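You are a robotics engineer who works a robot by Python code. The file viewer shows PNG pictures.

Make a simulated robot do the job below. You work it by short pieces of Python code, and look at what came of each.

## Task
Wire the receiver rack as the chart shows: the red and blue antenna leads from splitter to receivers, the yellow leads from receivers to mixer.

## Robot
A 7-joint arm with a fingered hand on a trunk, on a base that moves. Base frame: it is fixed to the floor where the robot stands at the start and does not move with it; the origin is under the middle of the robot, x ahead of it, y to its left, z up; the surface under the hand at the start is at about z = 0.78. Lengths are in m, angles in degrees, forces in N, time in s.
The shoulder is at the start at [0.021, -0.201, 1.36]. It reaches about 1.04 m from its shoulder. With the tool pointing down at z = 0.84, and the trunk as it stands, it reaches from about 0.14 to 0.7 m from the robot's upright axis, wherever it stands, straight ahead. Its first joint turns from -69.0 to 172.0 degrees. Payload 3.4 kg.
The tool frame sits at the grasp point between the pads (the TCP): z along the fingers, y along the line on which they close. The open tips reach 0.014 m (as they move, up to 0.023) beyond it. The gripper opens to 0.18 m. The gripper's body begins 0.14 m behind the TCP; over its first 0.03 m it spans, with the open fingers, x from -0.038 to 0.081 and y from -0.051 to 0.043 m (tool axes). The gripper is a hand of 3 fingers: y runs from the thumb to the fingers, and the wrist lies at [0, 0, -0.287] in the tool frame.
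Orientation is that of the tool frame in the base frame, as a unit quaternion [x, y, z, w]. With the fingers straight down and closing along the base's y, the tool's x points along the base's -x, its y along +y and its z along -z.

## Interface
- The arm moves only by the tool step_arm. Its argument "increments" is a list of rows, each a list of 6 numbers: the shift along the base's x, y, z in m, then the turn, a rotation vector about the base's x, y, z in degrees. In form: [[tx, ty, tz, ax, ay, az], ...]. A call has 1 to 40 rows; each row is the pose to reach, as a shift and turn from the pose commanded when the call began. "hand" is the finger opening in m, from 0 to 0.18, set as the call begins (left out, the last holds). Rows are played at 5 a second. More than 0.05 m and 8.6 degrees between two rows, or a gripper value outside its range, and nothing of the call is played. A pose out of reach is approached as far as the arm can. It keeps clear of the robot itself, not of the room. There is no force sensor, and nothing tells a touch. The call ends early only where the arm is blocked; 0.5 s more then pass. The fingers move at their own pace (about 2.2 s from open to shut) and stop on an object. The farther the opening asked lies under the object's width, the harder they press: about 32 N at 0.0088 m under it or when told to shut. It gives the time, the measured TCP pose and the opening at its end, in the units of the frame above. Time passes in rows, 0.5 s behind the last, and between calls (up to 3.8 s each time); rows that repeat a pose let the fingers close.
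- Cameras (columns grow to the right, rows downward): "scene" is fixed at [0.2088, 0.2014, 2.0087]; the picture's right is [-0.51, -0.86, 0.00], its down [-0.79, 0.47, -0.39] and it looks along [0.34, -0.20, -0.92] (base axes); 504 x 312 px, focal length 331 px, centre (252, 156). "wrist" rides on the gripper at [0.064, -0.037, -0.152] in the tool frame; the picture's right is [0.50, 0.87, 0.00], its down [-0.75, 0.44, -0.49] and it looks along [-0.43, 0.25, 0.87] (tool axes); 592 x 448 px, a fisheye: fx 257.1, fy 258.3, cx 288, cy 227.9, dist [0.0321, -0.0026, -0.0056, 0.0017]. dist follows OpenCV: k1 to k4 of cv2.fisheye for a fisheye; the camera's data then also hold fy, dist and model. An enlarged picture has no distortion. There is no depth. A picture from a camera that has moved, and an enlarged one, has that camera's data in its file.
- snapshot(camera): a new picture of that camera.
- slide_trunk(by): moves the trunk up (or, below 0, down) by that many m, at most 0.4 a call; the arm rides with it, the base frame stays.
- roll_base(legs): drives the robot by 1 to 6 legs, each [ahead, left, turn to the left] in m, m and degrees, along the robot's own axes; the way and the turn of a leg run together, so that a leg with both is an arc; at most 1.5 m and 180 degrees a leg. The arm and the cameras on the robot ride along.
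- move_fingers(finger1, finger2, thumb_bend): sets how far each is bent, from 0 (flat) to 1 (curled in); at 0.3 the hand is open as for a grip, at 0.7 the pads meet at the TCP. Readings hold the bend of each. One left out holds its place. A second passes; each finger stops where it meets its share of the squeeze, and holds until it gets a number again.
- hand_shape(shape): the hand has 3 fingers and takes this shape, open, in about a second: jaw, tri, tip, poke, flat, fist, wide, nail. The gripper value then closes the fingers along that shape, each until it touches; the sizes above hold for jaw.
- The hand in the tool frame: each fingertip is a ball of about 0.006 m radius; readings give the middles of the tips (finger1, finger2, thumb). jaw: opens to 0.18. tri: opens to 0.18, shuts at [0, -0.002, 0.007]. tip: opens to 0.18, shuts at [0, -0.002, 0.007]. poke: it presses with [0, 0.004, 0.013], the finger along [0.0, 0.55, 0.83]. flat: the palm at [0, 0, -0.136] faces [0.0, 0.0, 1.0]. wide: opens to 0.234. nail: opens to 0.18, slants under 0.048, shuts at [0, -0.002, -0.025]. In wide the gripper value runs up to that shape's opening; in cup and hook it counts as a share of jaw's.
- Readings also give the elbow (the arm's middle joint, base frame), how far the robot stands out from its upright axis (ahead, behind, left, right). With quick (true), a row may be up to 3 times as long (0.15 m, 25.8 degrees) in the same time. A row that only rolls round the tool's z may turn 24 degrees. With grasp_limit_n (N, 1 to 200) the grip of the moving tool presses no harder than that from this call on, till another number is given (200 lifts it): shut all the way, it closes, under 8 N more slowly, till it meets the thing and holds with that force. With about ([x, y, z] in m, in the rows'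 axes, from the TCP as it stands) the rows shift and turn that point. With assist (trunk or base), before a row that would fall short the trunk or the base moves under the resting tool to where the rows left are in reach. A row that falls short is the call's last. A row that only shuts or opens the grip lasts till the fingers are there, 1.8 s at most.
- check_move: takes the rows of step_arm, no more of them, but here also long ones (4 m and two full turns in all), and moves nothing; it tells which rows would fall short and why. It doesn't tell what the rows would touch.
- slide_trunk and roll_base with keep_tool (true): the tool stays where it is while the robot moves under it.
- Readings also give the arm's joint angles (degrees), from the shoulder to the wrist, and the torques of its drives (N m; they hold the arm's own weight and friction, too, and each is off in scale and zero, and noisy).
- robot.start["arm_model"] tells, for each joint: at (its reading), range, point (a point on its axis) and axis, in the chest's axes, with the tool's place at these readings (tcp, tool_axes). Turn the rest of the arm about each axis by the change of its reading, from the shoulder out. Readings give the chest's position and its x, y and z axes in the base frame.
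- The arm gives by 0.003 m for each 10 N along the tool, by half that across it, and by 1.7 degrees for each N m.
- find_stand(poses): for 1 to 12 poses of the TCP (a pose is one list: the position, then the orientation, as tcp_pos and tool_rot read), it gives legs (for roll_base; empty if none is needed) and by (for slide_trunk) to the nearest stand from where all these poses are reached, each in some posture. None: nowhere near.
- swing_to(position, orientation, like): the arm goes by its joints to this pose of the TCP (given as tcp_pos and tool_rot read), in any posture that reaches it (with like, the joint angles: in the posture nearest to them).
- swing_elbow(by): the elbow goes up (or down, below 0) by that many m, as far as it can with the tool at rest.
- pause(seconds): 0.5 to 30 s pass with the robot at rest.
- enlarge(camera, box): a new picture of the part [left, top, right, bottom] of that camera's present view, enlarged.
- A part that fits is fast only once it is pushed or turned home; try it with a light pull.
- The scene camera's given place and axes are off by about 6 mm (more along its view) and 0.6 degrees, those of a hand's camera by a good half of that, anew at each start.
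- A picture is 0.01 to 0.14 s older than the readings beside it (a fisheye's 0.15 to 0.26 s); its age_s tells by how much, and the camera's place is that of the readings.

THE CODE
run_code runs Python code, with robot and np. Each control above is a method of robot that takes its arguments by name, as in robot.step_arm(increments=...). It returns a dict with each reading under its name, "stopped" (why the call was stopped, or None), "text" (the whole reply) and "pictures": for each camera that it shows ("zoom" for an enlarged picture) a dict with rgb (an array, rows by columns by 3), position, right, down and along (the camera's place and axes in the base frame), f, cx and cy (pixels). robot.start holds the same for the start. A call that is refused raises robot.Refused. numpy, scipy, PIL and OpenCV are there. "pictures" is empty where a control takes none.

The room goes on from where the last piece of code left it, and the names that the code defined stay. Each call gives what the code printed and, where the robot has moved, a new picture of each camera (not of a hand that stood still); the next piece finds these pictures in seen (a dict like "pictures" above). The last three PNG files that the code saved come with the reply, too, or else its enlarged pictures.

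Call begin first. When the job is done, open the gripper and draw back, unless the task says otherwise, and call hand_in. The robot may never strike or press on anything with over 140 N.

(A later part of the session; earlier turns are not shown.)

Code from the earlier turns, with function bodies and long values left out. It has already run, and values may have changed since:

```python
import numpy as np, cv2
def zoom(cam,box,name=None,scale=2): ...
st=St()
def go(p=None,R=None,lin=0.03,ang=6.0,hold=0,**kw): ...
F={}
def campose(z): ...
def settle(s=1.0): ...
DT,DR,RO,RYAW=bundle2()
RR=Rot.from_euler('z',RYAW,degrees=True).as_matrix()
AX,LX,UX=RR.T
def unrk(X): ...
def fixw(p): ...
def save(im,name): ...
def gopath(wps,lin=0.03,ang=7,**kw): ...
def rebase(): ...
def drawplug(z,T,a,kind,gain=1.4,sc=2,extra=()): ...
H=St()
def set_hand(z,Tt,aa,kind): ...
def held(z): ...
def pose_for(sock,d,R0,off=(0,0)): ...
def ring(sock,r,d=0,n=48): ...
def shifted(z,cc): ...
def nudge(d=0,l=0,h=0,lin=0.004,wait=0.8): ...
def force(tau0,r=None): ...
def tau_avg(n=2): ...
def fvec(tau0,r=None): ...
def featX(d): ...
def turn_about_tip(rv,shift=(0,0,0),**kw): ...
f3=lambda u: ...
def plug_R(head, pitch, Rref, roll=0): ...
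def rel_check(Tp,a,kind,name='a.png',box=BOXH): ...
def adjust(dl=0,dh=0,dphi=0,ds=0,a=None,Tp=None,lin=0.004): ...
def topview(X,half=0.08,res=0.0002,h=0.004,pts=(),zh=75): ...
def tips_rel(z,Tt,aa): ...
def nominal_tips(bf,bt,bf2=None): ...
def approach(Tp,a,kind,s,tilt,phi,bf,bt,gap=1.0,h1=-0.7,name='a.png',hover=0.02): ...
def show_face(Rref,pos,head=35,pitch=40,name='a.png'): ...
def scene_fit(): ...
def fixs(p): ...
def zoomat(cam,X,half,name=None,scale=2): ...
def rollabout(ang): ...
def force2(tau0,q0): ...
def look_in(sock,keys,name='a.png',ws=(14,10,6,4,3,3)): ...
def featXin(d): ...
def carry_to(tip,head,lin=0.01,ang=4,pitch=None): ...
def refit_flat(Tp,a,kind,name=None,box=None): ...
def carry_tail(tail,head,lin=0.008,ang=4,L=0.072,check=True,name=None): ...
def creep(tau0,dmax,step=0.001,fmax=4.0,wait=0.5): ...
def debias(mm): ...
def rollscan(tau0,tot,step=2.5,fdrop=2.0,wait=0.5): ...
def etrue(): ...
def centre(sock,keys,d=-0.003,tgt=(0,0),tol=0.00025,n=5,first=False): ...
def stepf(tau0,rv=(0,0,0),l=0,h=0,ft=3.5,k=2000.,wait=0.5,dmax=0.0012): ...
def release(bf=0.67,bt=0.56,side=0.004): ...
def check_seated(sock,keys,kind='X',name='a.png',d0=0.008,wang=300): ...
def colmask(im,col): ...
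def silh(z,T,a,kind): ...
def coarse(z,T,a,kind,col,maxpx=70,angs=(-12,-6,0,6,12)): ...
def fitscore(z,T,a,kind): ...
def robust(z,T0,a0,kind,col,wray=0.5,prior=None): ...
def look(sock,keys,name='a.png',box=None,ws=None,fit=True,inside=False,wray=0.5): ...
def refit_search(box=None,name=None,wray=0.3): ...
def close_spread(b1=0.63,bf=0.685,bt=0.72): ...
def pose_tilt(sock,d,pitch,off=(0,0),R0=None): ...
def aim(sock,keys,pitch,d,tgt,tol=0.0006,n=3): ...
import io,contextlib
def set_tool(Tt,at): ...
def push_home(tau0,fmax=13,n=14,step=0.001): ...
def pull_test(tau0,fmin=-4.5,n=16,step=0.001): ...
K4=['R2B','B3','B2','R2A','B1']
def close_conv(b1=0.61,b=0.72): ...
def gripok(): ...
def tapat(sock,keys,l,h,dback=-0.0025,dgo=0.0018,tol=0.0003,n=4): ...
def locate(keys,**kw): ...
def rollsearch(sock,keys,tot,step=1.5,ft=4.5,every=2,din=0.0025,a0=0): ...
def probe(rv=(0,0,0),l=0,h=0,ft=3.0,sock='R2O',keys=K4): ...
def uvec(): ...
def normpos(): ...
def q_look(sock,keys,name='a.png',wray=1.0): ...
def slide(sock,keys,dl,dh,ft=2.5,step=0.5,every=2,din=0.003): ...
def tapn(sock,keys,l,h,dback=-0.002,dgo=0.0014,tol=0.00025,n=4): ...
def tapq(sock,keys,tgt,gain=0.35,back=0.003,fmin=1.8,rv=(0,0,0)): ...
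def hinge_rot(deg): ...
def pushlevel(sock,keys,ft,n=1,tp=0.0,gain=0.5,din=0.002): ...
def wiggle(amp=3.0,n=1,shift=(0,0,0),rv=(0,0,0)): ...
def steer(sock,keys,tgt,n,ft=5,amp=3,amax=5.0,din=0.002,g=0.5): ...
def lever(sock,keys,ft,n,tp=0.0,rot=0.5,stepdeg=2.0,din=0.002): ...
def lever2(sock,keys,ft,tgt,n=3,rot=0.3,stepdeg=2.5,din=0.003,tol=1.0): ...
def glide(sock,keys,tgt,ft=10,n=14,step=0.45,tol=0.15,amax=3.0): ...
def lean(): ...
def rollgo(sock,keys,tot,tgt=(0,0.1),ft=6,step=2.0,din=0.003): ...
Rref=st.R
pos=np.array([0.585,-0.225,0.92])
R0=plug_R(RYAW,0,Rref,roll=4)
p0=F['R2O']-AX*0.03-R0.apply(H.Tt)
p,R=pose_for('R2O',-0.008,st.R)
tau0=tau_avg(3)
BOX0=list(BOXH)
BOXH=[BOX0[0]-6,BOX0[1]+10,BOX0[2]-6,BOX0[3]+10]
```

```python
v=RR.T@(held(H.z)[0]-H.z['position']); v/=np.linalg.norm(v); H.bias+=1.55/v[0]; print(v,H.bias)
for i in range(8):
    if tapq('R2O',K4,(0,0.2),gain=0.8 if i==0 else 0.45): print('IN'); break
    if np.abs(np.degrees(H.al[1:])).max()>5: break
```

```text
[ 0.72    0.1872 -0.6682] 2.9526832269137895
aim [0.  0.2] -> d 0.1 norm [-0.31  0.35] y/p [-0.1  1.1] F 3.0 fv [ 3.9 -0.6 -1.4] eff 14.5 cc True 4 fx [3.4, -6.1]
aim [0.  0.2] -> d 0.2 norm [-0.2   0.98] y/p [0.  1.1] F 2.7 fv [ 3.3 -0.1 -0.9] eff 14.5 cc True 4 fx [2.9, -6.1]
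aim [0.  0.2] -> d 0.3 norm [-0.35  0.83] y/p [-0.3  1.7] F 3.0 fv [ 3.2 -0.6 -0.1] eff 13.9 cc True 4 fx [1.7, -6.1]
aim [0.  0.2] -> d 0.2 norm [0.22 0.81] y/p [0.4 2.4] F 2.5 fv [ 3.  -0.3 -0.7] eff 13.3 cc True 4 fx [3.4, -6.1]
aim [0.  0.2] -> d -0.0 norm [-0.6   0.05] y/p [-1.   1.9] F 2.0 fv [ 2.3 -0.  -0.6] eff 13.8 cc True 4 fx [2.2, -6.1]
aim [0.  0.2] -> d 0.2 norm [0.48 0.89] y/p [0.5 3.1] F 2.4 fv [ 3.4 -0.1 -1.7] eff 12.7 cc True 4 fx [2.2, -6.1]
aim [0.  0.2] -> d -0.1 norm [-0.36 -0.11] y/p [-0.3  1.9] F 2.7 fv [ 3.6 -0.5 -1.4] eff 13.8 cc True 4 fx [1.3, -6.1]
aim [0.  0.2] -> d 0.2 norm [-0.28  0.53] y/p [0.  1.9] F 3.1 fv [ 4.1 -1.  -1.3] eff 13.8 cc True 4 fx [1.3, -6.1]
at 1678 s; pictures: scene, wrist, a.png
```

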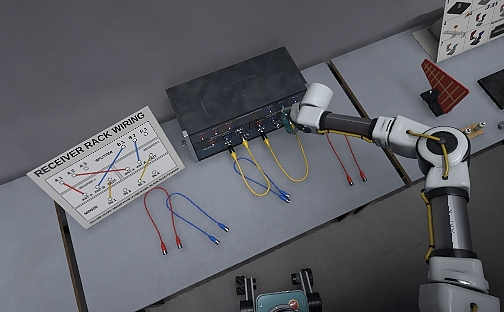

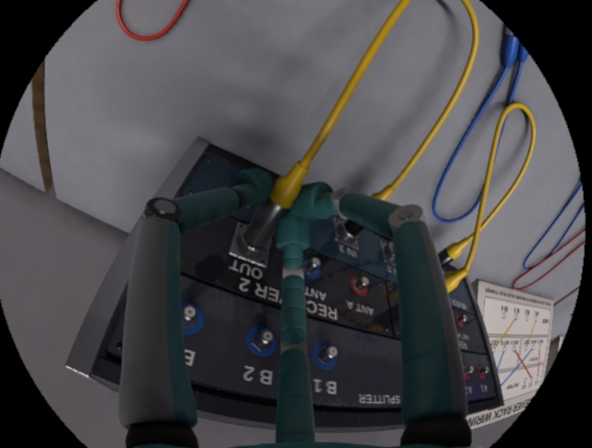

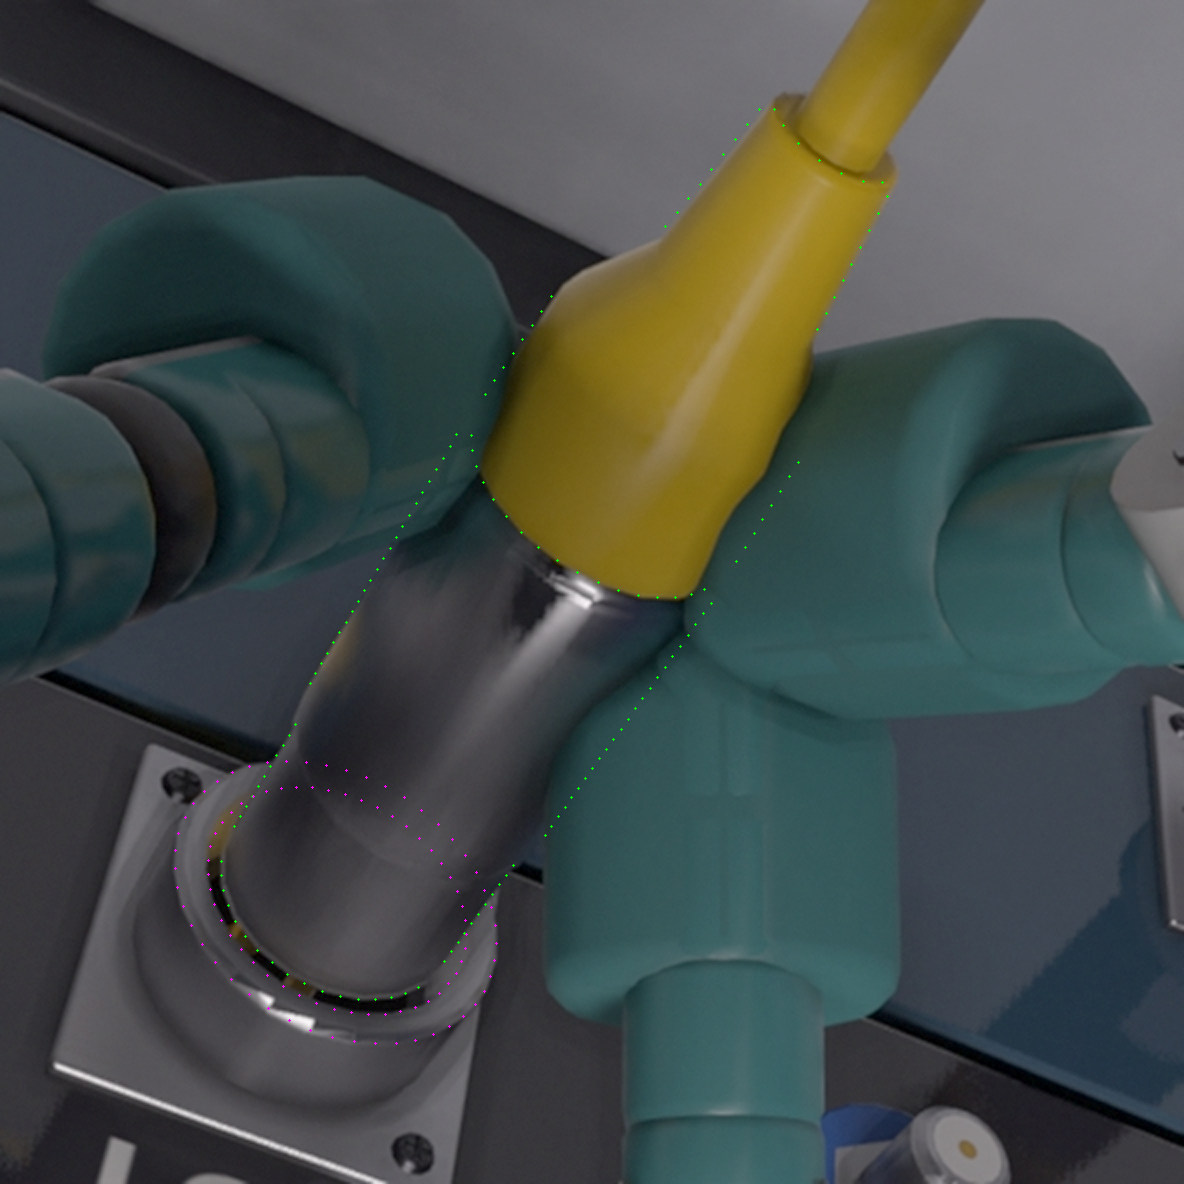

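```python
r=steer('R2O',K4,(0.05,-0.05),6,ft=5,amp=7,amax=4.0,g=0.7); print(r)
```

```text
d 0.5 norm [-0.13  0.95] y/p [-0.4  4.3] F 3.3 fv [ 4.3 -1.2 -1.3] eff 11.2 cc True 4 fx [1.3, -6.1]
d 0.6 norm [-0.47  1.2 ] y/p [-1.9  5.3] F 6.1 fv [ 7.1 -1.1 -1.2] eff 9.9 cc True 4 fx [3.6, -6.1]
d 0.5 norm [-0.52  1.21] y/p [-0.9  5. ] F 5.0 fv [ 6.6 -1.9 -2. ] eff 8.6 cc True 4 fx [1.9, -6.1]
d 0.6 norm [-0.59  1.26] y/p [-1.2  4.9] F 4.6 fv [ 5.1 -1.2 -0.5] eff 7.5 cc True 4 fx [1.3, -6.1]
d 0.7 norm [-0.62  1.62] y/p [-2.   5.3] F 4.9 fv [ 5.4 -0.9 -0.5] eff 6.1 cc True 4 fx [1.3, -6.1]
d 0.9 norm [-0.74  1.49] y/p [-1.9  4.8] F 3.2 fv [ 3.6 -1.  -0.5] eff 5.2 cc True 4 fx [1.3, -6.1]
0
at 1697 s; pictures: scene, wrist, a.png
```

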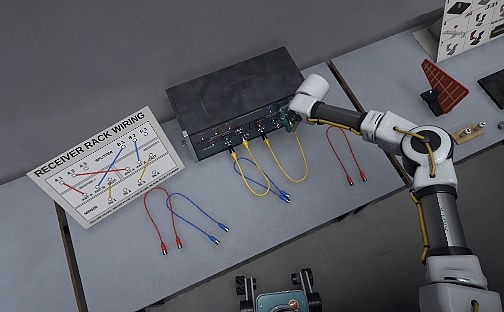

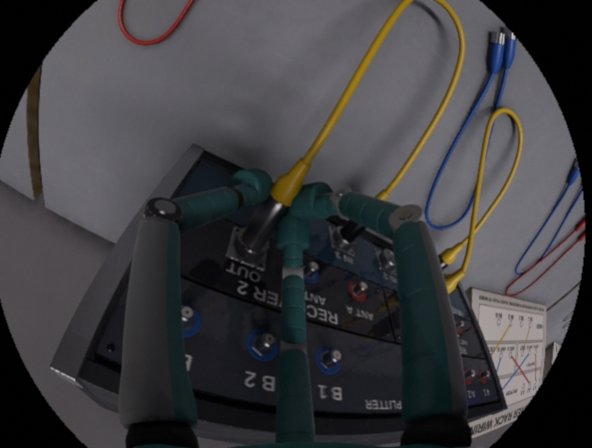

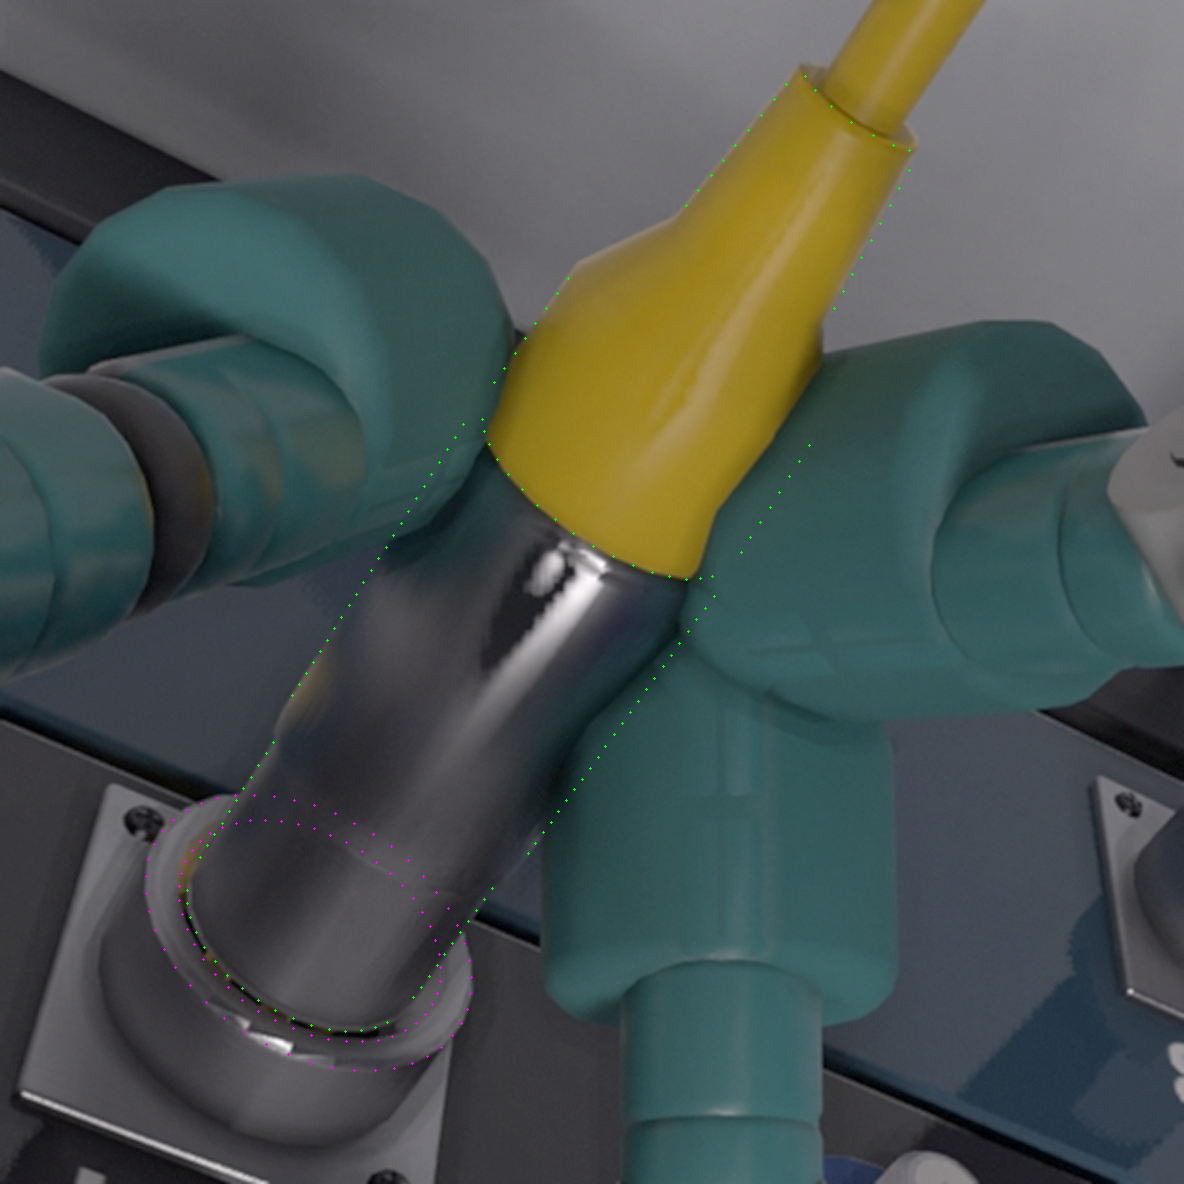

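```python
for i in range(10):
    hinge_rot(2.5); stepf(tau0,ft=5,dmax=0.001); e,al=q_look('R2O',K4)
    if np.linalg.norm(normpos())>3.5 or np.degrees(np.arcsin(H.at[2]))>27: break
print(H.Tt,H.at)
```

```text
d 0.7 norm [-0.67  1.6 ] y/p [-1.8  5.5] F 4.3 fv [ 4.6 -0.9 -0.4] eff 6.8 cc True 4 fx [1.3, -6.1]
d 0.4 norm [-0.61  1.62] y/p [-1.8  4.9] F 5.0 fv [ 5.6 -0.8 -0.7] eff 9.9 cc True 4 fx [1.3, -6.1]
d 0.2 norm [-0.65  1.83] y/p [-2.   5.5] F 4.6 fv [ 5.1 -0.4 -0.6] eff 11.8 cc True 4 fx [1.3, -6.1]
d -0.2 norm [-0.75  1.95] y/p [-1.2  4.6] F 5.9 fv [ 6.5 -1.1 -0.3] eff 15.2 cc True 4 fx [1.3, -6.1]
d 0.9 norm [-1.19  3.55] y/p [-2.3  6.8] F 5.0 fv [ 5.4 -0.6  0.1] eff 15.4 cc True 4 fx [1.3, -5.9]
[-0.0392 -0.0118  0.0199] [-0.9634 -0.0354  0.2658]
at 1708 s; pictures: scene, wrist, a.png
```

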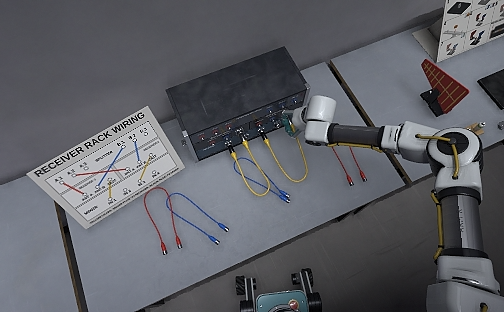

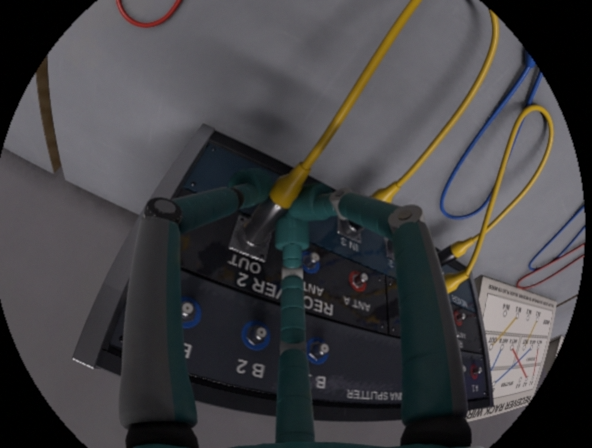

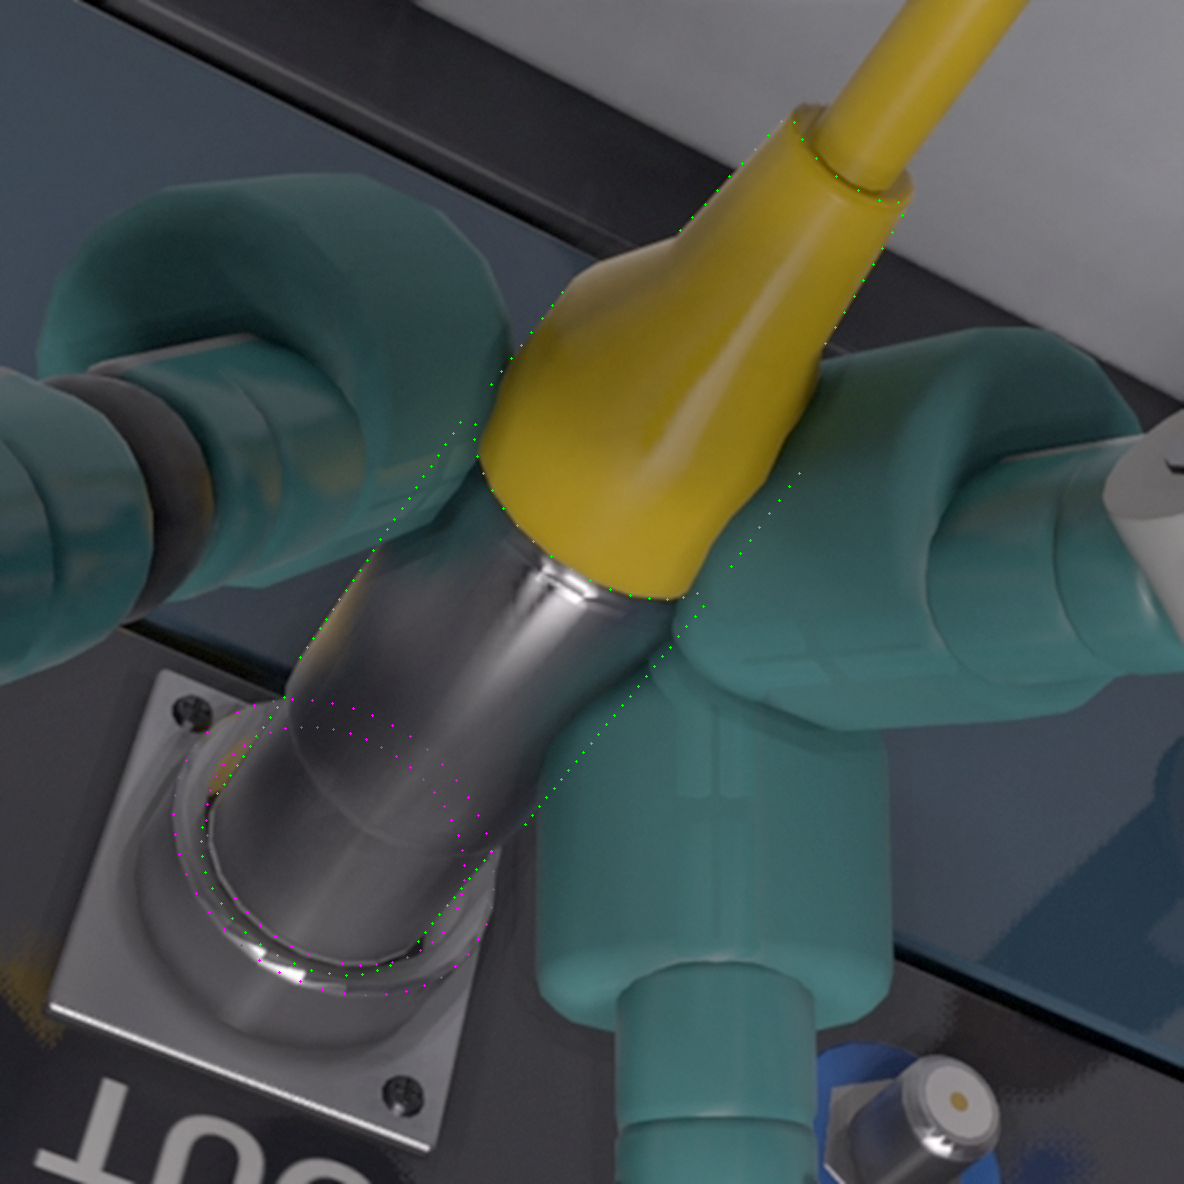

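```python
go(st.p-AX*0.006,hold=1); settle(0.6); look('R2O',K4,None,wray=0.3); look('R2O',K4,None,wray=0.3); e=etrue()
go(st.p+LX*(0-e[1])+UX*(-0.002-e[2])); settle(0.6); tau0=tau_avg(2); look('R2O',K4,None); e=etrue()
go(st.p+AX*(-0.001-e[0]),lin=0.002); creep(tau0,0.006,0.001,3.5); q_look('R2O',K4)
for i in range(8):
    hinge_rot(2.0); al=H.al[1:]; sh=np.clip(al*0.04*0.5,-0.001,0.001); stepf(tau0,l=sh[0],h=sh[1],ft=4,dmax=0.001); e,al=q_look('R2O',K4)
    if np.linalg.norm(normpos())>4 or np.degrees(np.arcsin(H.at[2]))>28 or e[0]>0.002: break
```

```text
true (d,l,h) [-4.36 -1.31  7.04] yaw -2.3 pitch 10.6 | shift [-0.92 -0.36  3.16] turn 3.4 score 60
  true (d,l,h) [-4.36 -1.33  7.04] yaw -2.5 pitch 10.6 | shift [ 0.   -0.03  0.  ] turn 0.1 score 61
  true (d,l,h) [-3.58  0.04 -1.06] yaw -2.7 pitch 11.5 | shift [ 0.62 -0.07  0.2 ] turn 1.1 score 61
  creep F [3.1, 5.2]
d -1.7 norm [-0.35 -2.71] y/p [-3.5 13.3] F 5.2 fv [ 6.9 -0.4 -1.9] eff 8.8 cc True 4 fx [0.8, -7.1]
d -1.4 norm [-0.32 -2.2 ] y/p [-2.2 10.7] F 3.9 fv [ 4.9 -0.2 -1. ] eff 13.5 cc True 4 fx [0.8, -7.1]
d -1.8 norm [-0.47 -2.16] y/p [-0.9 10.8] F 5.2 fv [ 8.  -1.  -2.3] eff 15.5 cc True 4 fx [0.8, -7.1]
d -1.8 norm [-0.59 -1.81] y/p [-0.5 10.3] F 3.3 fv [ 2.4 -0.5  1.4] eff 18.1 cc True 4 fx [0.8, -7.1]
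d -2.1 norm [-0.67 -1.35] y/p [-0.7  9.2] F 3.9 fv [1.3 0.2 2.4] eff 21.3 cc True 4 fx [0.8, -7.1]
d -0.5 norm [-2.19  6.76] y/p [-2.  17.4] F 2.1 fv [-1.3 -0.2  3.3] eff 14.9 cc True 4 fx [0.8, -7.1]
at 1726 s; pictures: scene, wrist, a.png
```

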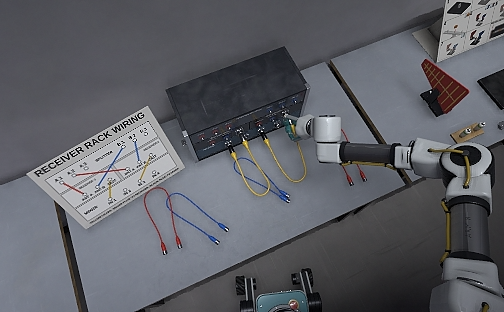

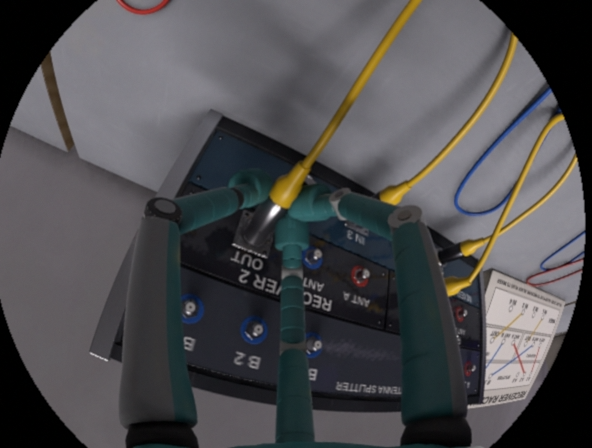

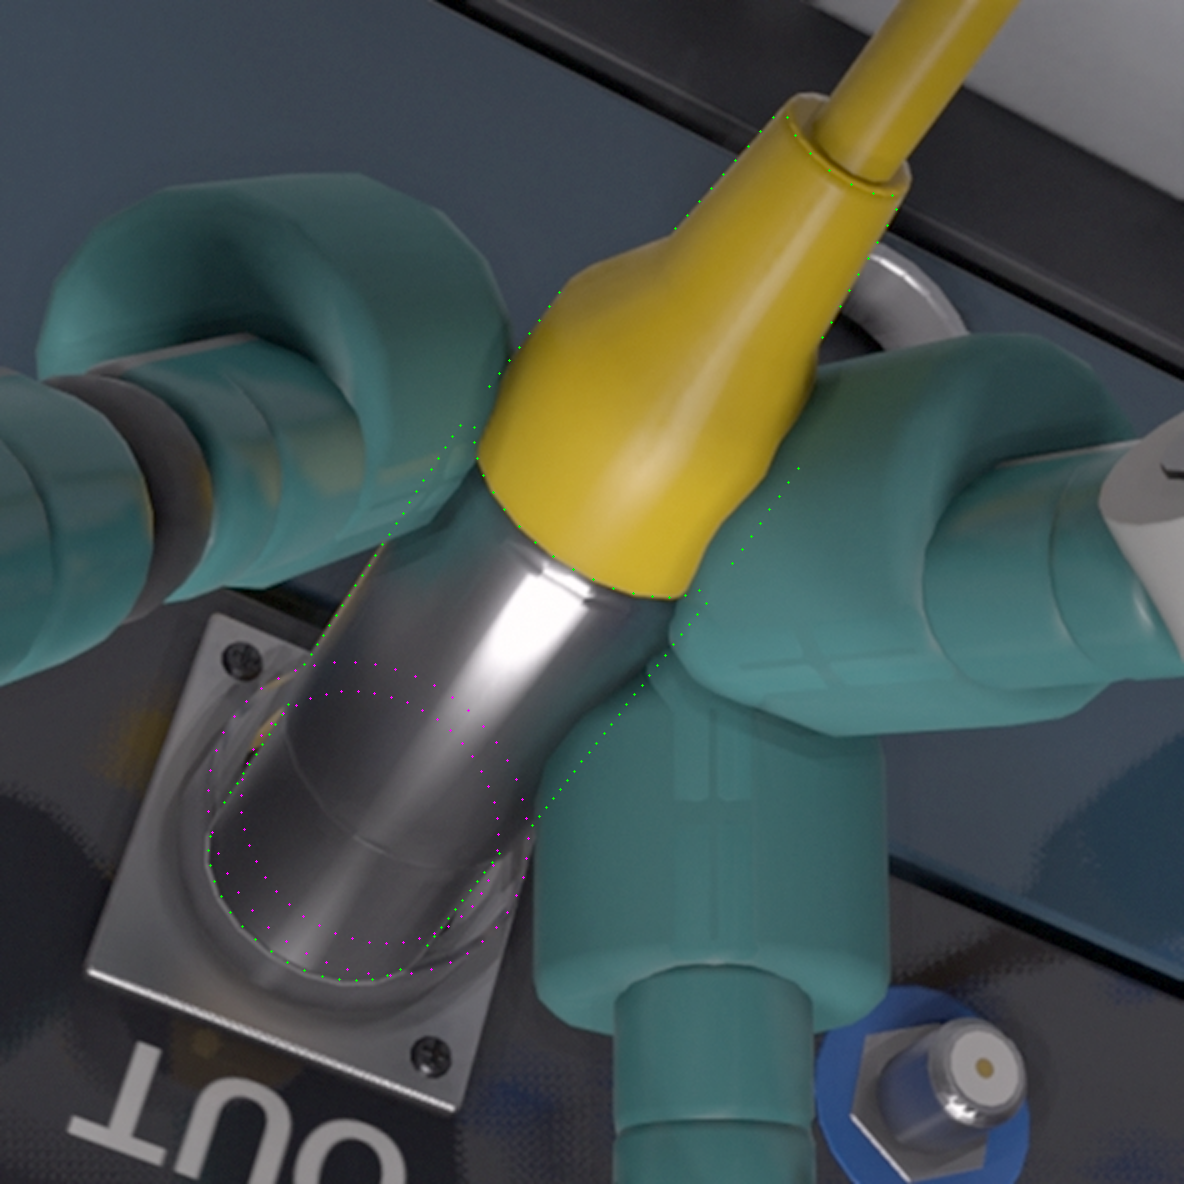

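```python
H.sg=0.042
def set_rg(): 
    T,a=held(H.z); H.rg=np.linalg.norm(T-a*H.sg-H.z['position'])
def look(sock,keys,name='a.png',box=None,ws=None,fit=True,inside=False,wray=0.5):
    cc=locate(keys); z=shifted(fixw(zoom('wrist',BOXH)),cc); Tt,aa=held(z); o=H.T.copy(); oa=H.a.copy(); k=H.kind+('in' if inside else ''); sc=0
    pr=(lambda T,a:[(np.linalg.norm(T-a*H.sg-z['position'])-H.rg)*1000*5]) if getattr(H,'rg',None) else None
    if fit: sc,Tt,aa=robust(z,Tt,aa,k,H.col,wray,prior=pr); set_hand(z,Tt,aa,H.kind)
    H.e=unrk(Tt)-unrk(F[sock]); H.al=RR.T@aa; H.z=z; H.sc=sc
    print('  true (d,l,h)',(etrue()*1000).round(2),'yaw %.1f pitch %.1f'%tuple(np.degrees(H.al[1:])),'| shift',(RR.T@campose(z)[1]@(H.T-o)*1000).round(2),'turn %.1f score %.0f'%(np.degrees(np.linalg.norm(H.a-oa)),sc))
    ex=ring(sock,0.0103)+ring(sock,0.0128) if H.kind=='X' else ring(sock,0.003,n=20)+ring(sock,0.0047,0.001,n=30)
    if name: save(drawplug(z,Tt,aa,k,extra=ex),name)
    return H.e
def q_look(sock,keys,name='a.png',wray=1.0):
    with contextlib.redirect_stdout(io.StringIO()): look(sock,keys,name,wray=wray)
    e=etrue(); al=np.degrees(H.al[1:])
    print('e',(e*1000).round(2),'norm',normpos().round(2),'y/p',al.round(1),'F %.1f'%force(tau0),'fv',fvec(tau0).round(1),'eff %.1f'%np.degrees(np.arcsin(H.at[2])),'cc',H.loc.count(':')*H.ccok,'sc %.0f'%H.sc,'fx',[round(f[0]*1000,1) for f in st.r['fingertips'][:2]])
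    return e,al
set_rg()
go(st.p-AX*0.005,hold=1); settle(0.6)
aim('R2O',K4,11,-0.004,(0,0.0018),tol=0.0004); tau0=tau_avg(3)
for i in range(6):
    e=etrue()
    if e[0]>-0.0012: break
    nudge(d=min(0.001,-0.0009-e[0]),l=-e[1]*0.5,h=(0.0018-e[2])*0.5,wait=0.5); q_look('R2O',K4)
```

```text
true (d,l,h) [-4.82 -2.89  8.45] yaw -2.2 pitch 18.3 | shift [-0.15 -0.15  0.6 ] turn 0.8 score 64
  true (d,l,h) [-4.9  -2.44  8.9 ] yaw -0.2 pitch 11.3 | shift [ 0.   -0.18  0.47] turn 0.5 score 72
  true (d,l,h) [-3.86 -0.54  2.07] yaw -0.5 pitch 12.0 | shift [-0.09 -0.22  0.65] turn 0.9 score 67
  true (d,l,h) [-4.15 -0.05  1.56] yaw -0.5 pitch 12.0 | shift [ 0.01 -0.02  0.01] turn 0.0 score 66
e [-3.32  0.74  2.12] norm [ 1.55 -0.05] y/p [-0.6 12.1] F 0.2 fv [ 0.5  0.3 -0.6] eff 12.8 cc 4 sc 66 fx [0.8, -7.1]
e [-1.69  0.11  2.23] norm [0.52 1.13] y/p [-0.4 12.2] F -0.1 fv [-1.3 -0.   1.5] eff 12.8 cc 4 sc 68 fx [0.8, -7.1]
e [-1.76 -0.09  2.35] norm [0.34 1.2 ] y/p [-0.4 12.3] F -0.0 fv [ 0.1  0.2 -0.3] eff 12.7 cc 4 sc 70 fx [0.8, -7.1]
e [-0.53 -0.45  1.9 ] norm [-0.32  1.55] y/p [-0.4 12.2] F 0.1 fv [ 1.  -0.1 -1. ] eff 12.7 cc 4 sc 73 fx [0.8, -7.1]
at 1739 s; pictures: scene, wrist, a.png
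```

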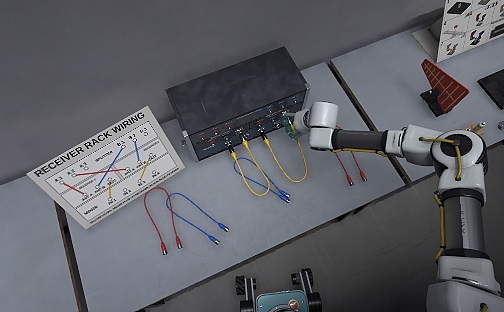

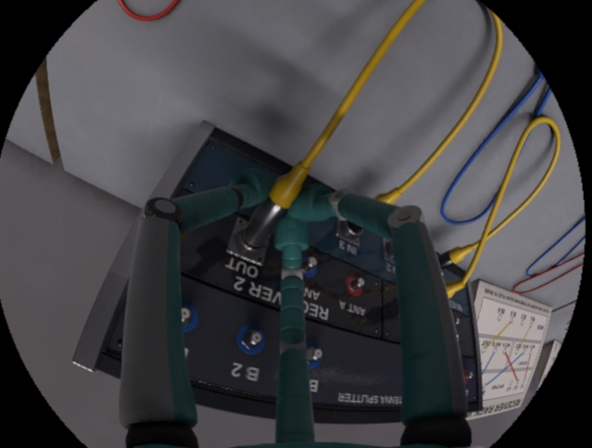

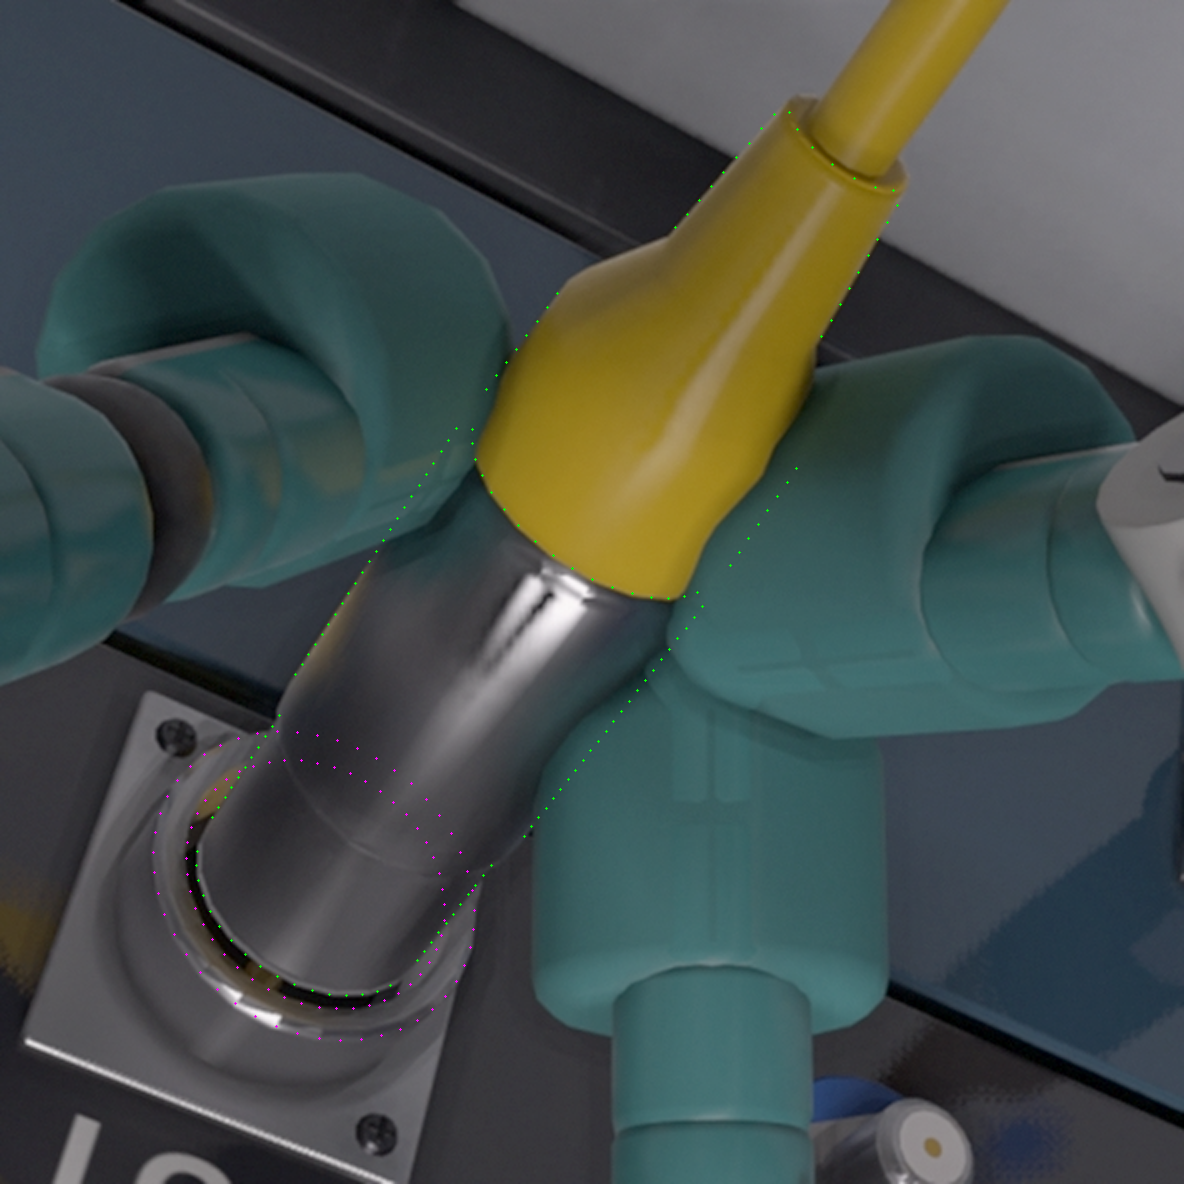

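```python
for i in range(8):
    e=etrue(); nudge(d=(-0.0005-e[0])*0.3,l=float(np.clip(-e[1]*0.5,-0.0003,0.0003)),h=-0.0006,wait=0.6); e,al=q_look('R2O',K4)
    if al[1]>15.5 or e[2]<-0.002: break
```

```text
e [-0.7  -0.03  1.48] norm [0.14 1.02] y/p [-0.5 12.3] F 0.2 fv [-0.3  0.1  0.5] eff 12.7 cc 4 sc 73 fx [0.8, -7.1]
e [0.02 0.08 0.31] norm [0.08 0.32] y/p [-0.4 12.3] F -0.3 fv [ 0.8 -0.2 -1.1] eff 12.7 cc 4 sc 73 fx [0.8, -7.1]
e [-0.59  0.5  -0.28] norm [ 0.65 -0.66] y/p [-0.5 12.1] F 0.1 fv [ 0.4  0.3 -0.5] eff 12.8 cc 4 sc 68 fx [0.8, -7.1]
e [-0.58 -0.26 -0.51] norm [-0.12 -0.89] y/p [-0.4 12.4] F -0.2 fv [ 1.2 -0.2 -1.4] eff 12.4 cc 4 sc 72 fx [0.8, -7.1]
e [-1.09  0.01 -0.75] norm [ 0.27 -1.46] y/p [-0.5 12.7] F -0.3 fv [ 0.8 -0.1 -1.1] eff 12.0 cc 4 sc 70 fx [0.8, -7.1]
e [-1.29 -0.18 -0.66] norm [ 0.13 -1.49] y/p [-0.5 14.7] F -0.3 fv [ 1.4 -0.3 -1.7] eff 10.2 cc 4 sc 71 fx [0.8, -7.1]
e [-1.27 -0.18 -0.67] norm [ 0.13 -1.49] y/p [-0.5 14.7] F -0.3 fv [-0.3 -0.1  0.1] eff 10.2 cc 4 sc 69 fx [0.8, -7.1]
e [-1.26 -0.17 -0.67] norm [ 0.13 -1.48] y/p [-0.5 14.7] F -0.5 fv [ 1.4 -0.4 -1.8] eff 10.2 cc 4 sc 70 fx [0.8, -7.1]
at 1747 s; pictures: scene, wrist, a.png
```

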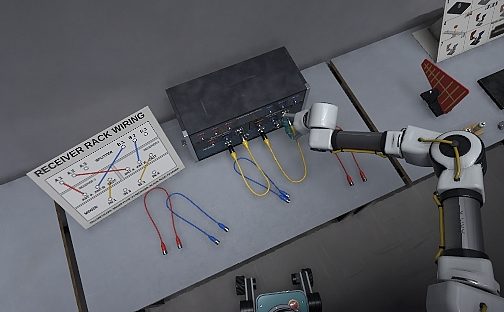

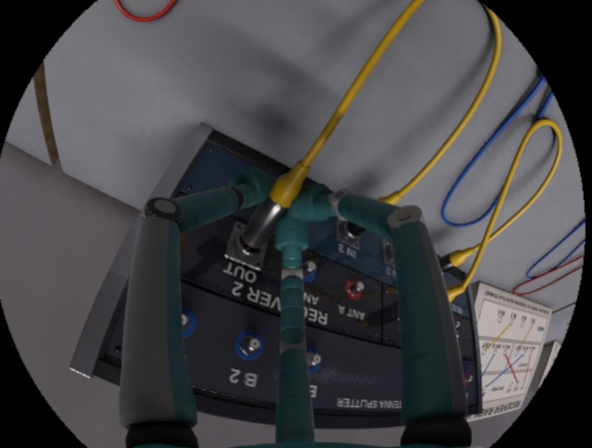

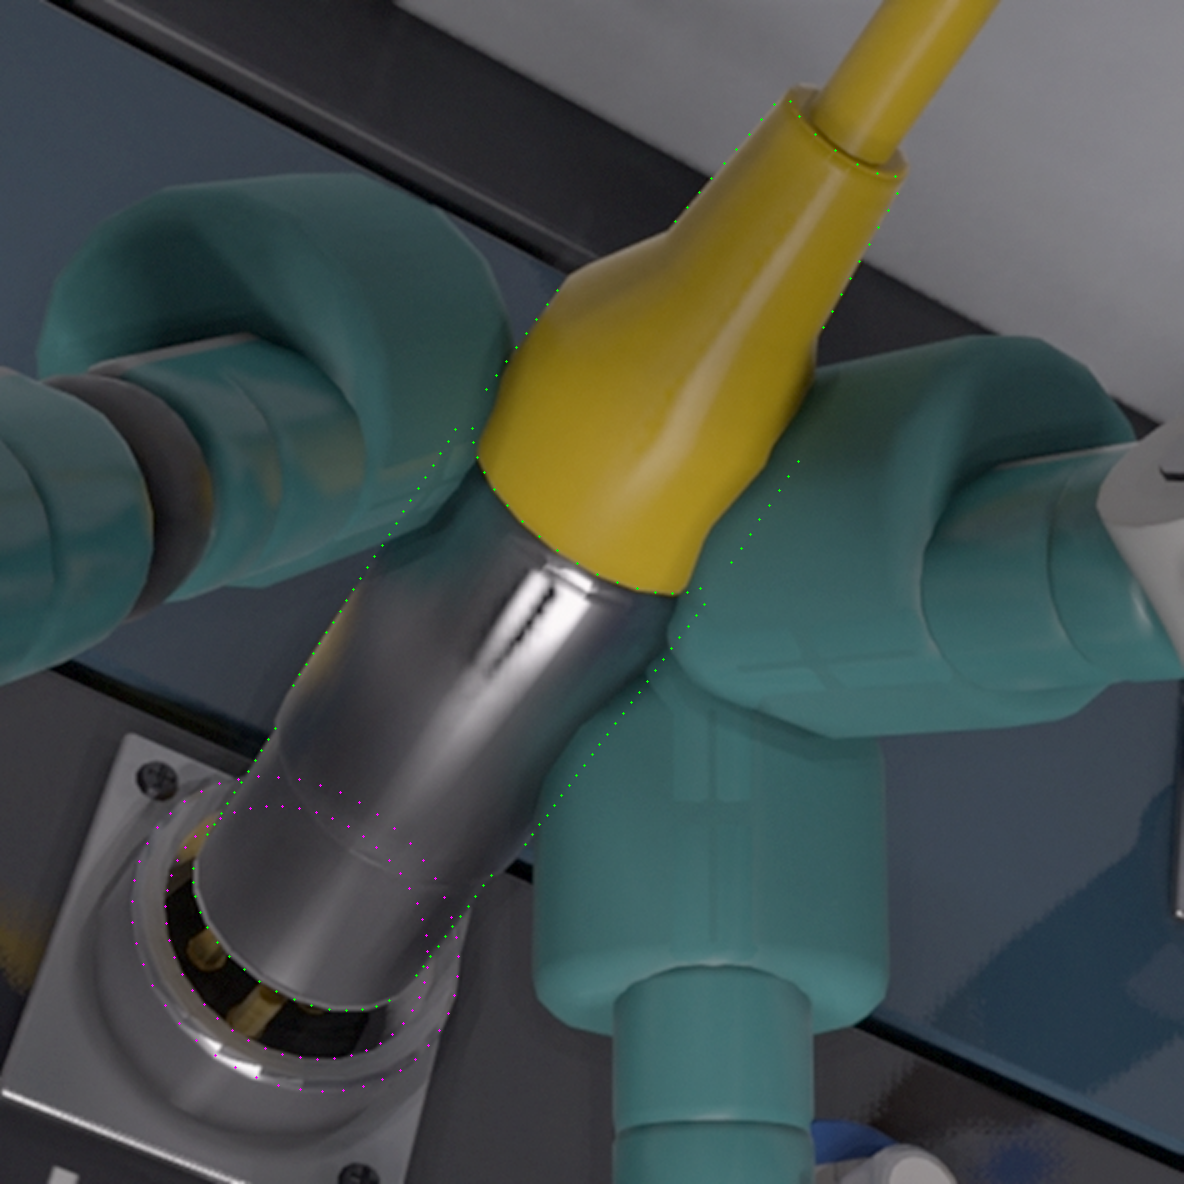

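```python
for i in range(8):
    nudge(d=0.0006,wait=0.6); e,al=q_look('R2O',K4)
    if force(tau0)>2.5 or e[0]>0.003: break
```

```text
e [-1.   -0.12 -0.6 ] norm [ 0.12 -1.24] y/p [-0.5 15.3] F 0.1 fv [ 3.  -0.5 -3. ] eff 9.7 cc 4 sc 69 fx [0.8, -7.1]
e [-1.05 -0.12 -0.7 ] norm [ 0.14 -1.37] y/p [-0.4 16.3] F 1.7 fv [ 3.8 -0.8 -1.7] eff 8.5 cc 4 sc 67 fx [0.8, -7.1]
e [-0.86 -0.03 -0.7 ] norm [ 0.18 -1.25] y/p [-1.  16.3] F 2.9 fv [ 5.1 -0.6 -2.1] eff 8.4 cc 4 sc 69 fx [0.8, -7.1]
at 1750 s; pictures: scene, wrist, a.png
```

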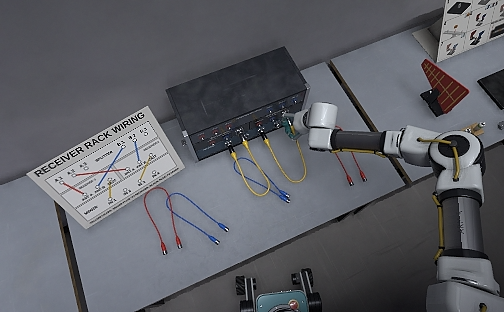

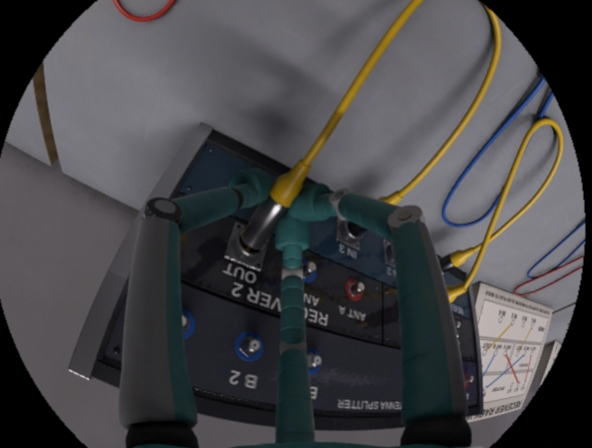

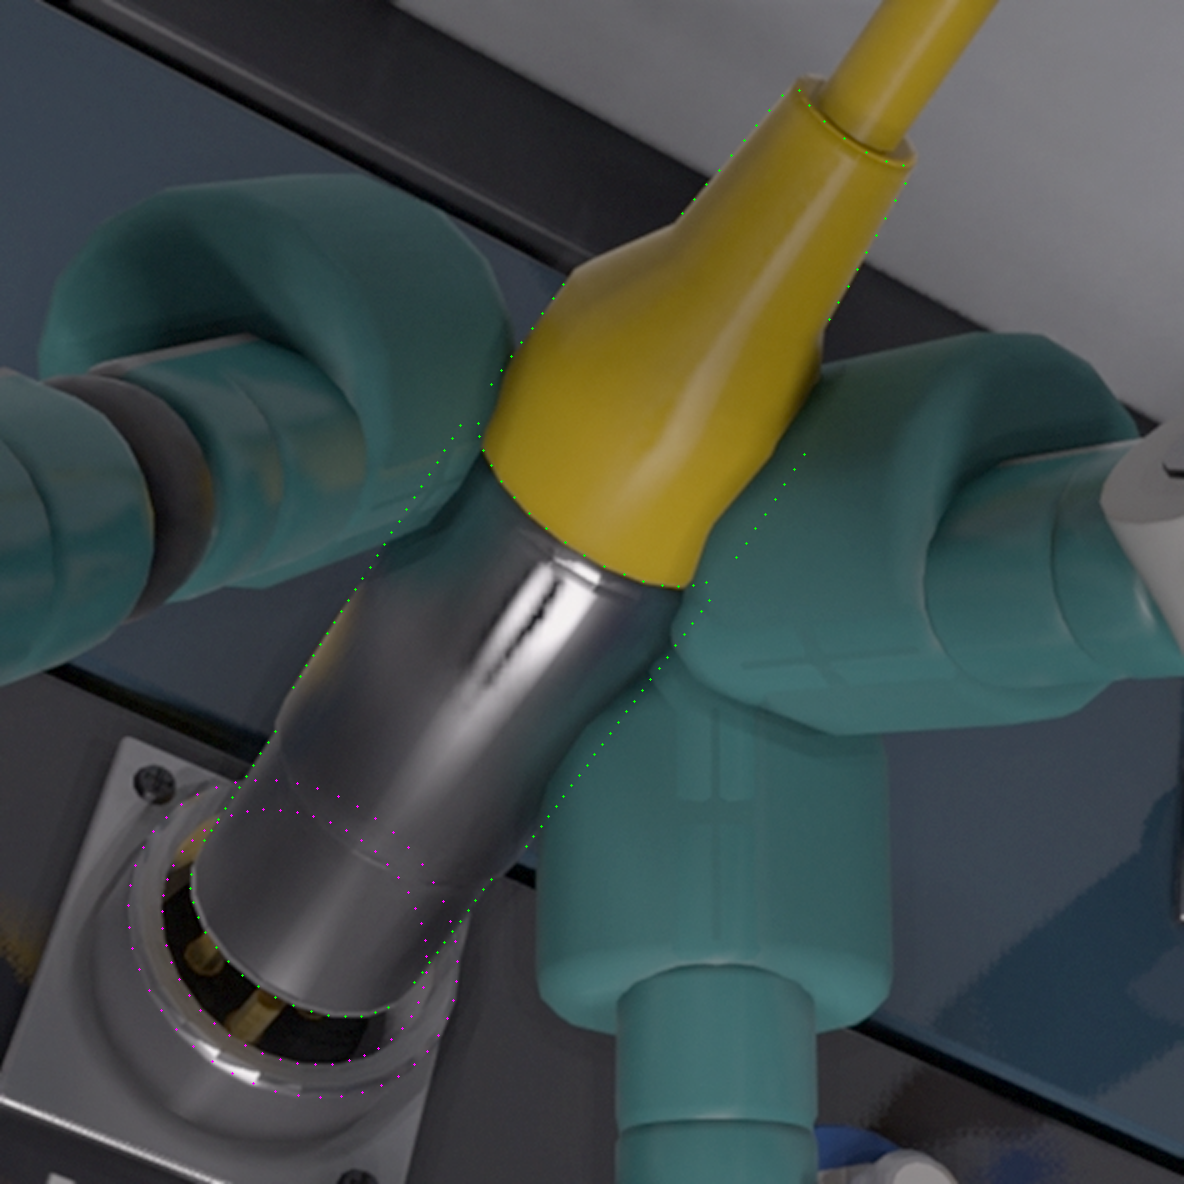

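```python
for i in range(6):
    turn_about_tip(LX*0.8,shift=(0.0005 if force(tau0)<4 else 0,0,0.0006),ang=3); settle(0.6); e,al=q_look('R2O',K4)
    if e[0]>0.003 or e[2]>0.001: break
```

```text
e [-0.72 -0.06 -0.67] norm [ 0.11 -1.15] y/p [-1.  15.7] F 4.4 fv [ 7.2 -1.3 -2.4] eff 8.1 cc 4 sc 69 fx [0.8, -7.1]
e [-0.26  0.01 -0.63] norm [ 0.08 -0.81] y/p [-0.6 13.8] F 5.2 fv [ 7.2 -1.5 -1.4] eff 9.6 cc 4 sc 72 fx [2.5, -7.1]
e [-0.21  0.08 -0.63] norm [ 0.14 -0.78] y/p [-1. 13.] F 5.2 fv [ 7.2 -1.2 -1.7] eff 9.4 cc 4 sc 69 fx [1.0, -7.1]
e [-0.11  0.06 -0.57] norm [ 0.09 -0.65] y/p [-1.  11.3] F 4.3 fv [ 6.9 -1.4 -2.5] eff 10.2 cc 4 sc 69 fx [1.0, -7.1]
e [-0.01 -0.03 -0.51] norm [-0.02 -0.51] y/p [-0.7  9.8] F 3.6 fv [ 4.9 -1.  -1.1] eff 11.1 cc 4 sc 66 fx [1.0, -7.1]
e [ 0.3  -0.   -0.66] norm [-0.08 -0.42] y/p [-1.2  8.8] F 5.3 fv [ 7.1 -1.  -1.8] eff 11.2 cc 4 sc 66 fx [1.0, -7.1]
at 1757 s; pictures: scene, wrist, a.png
```

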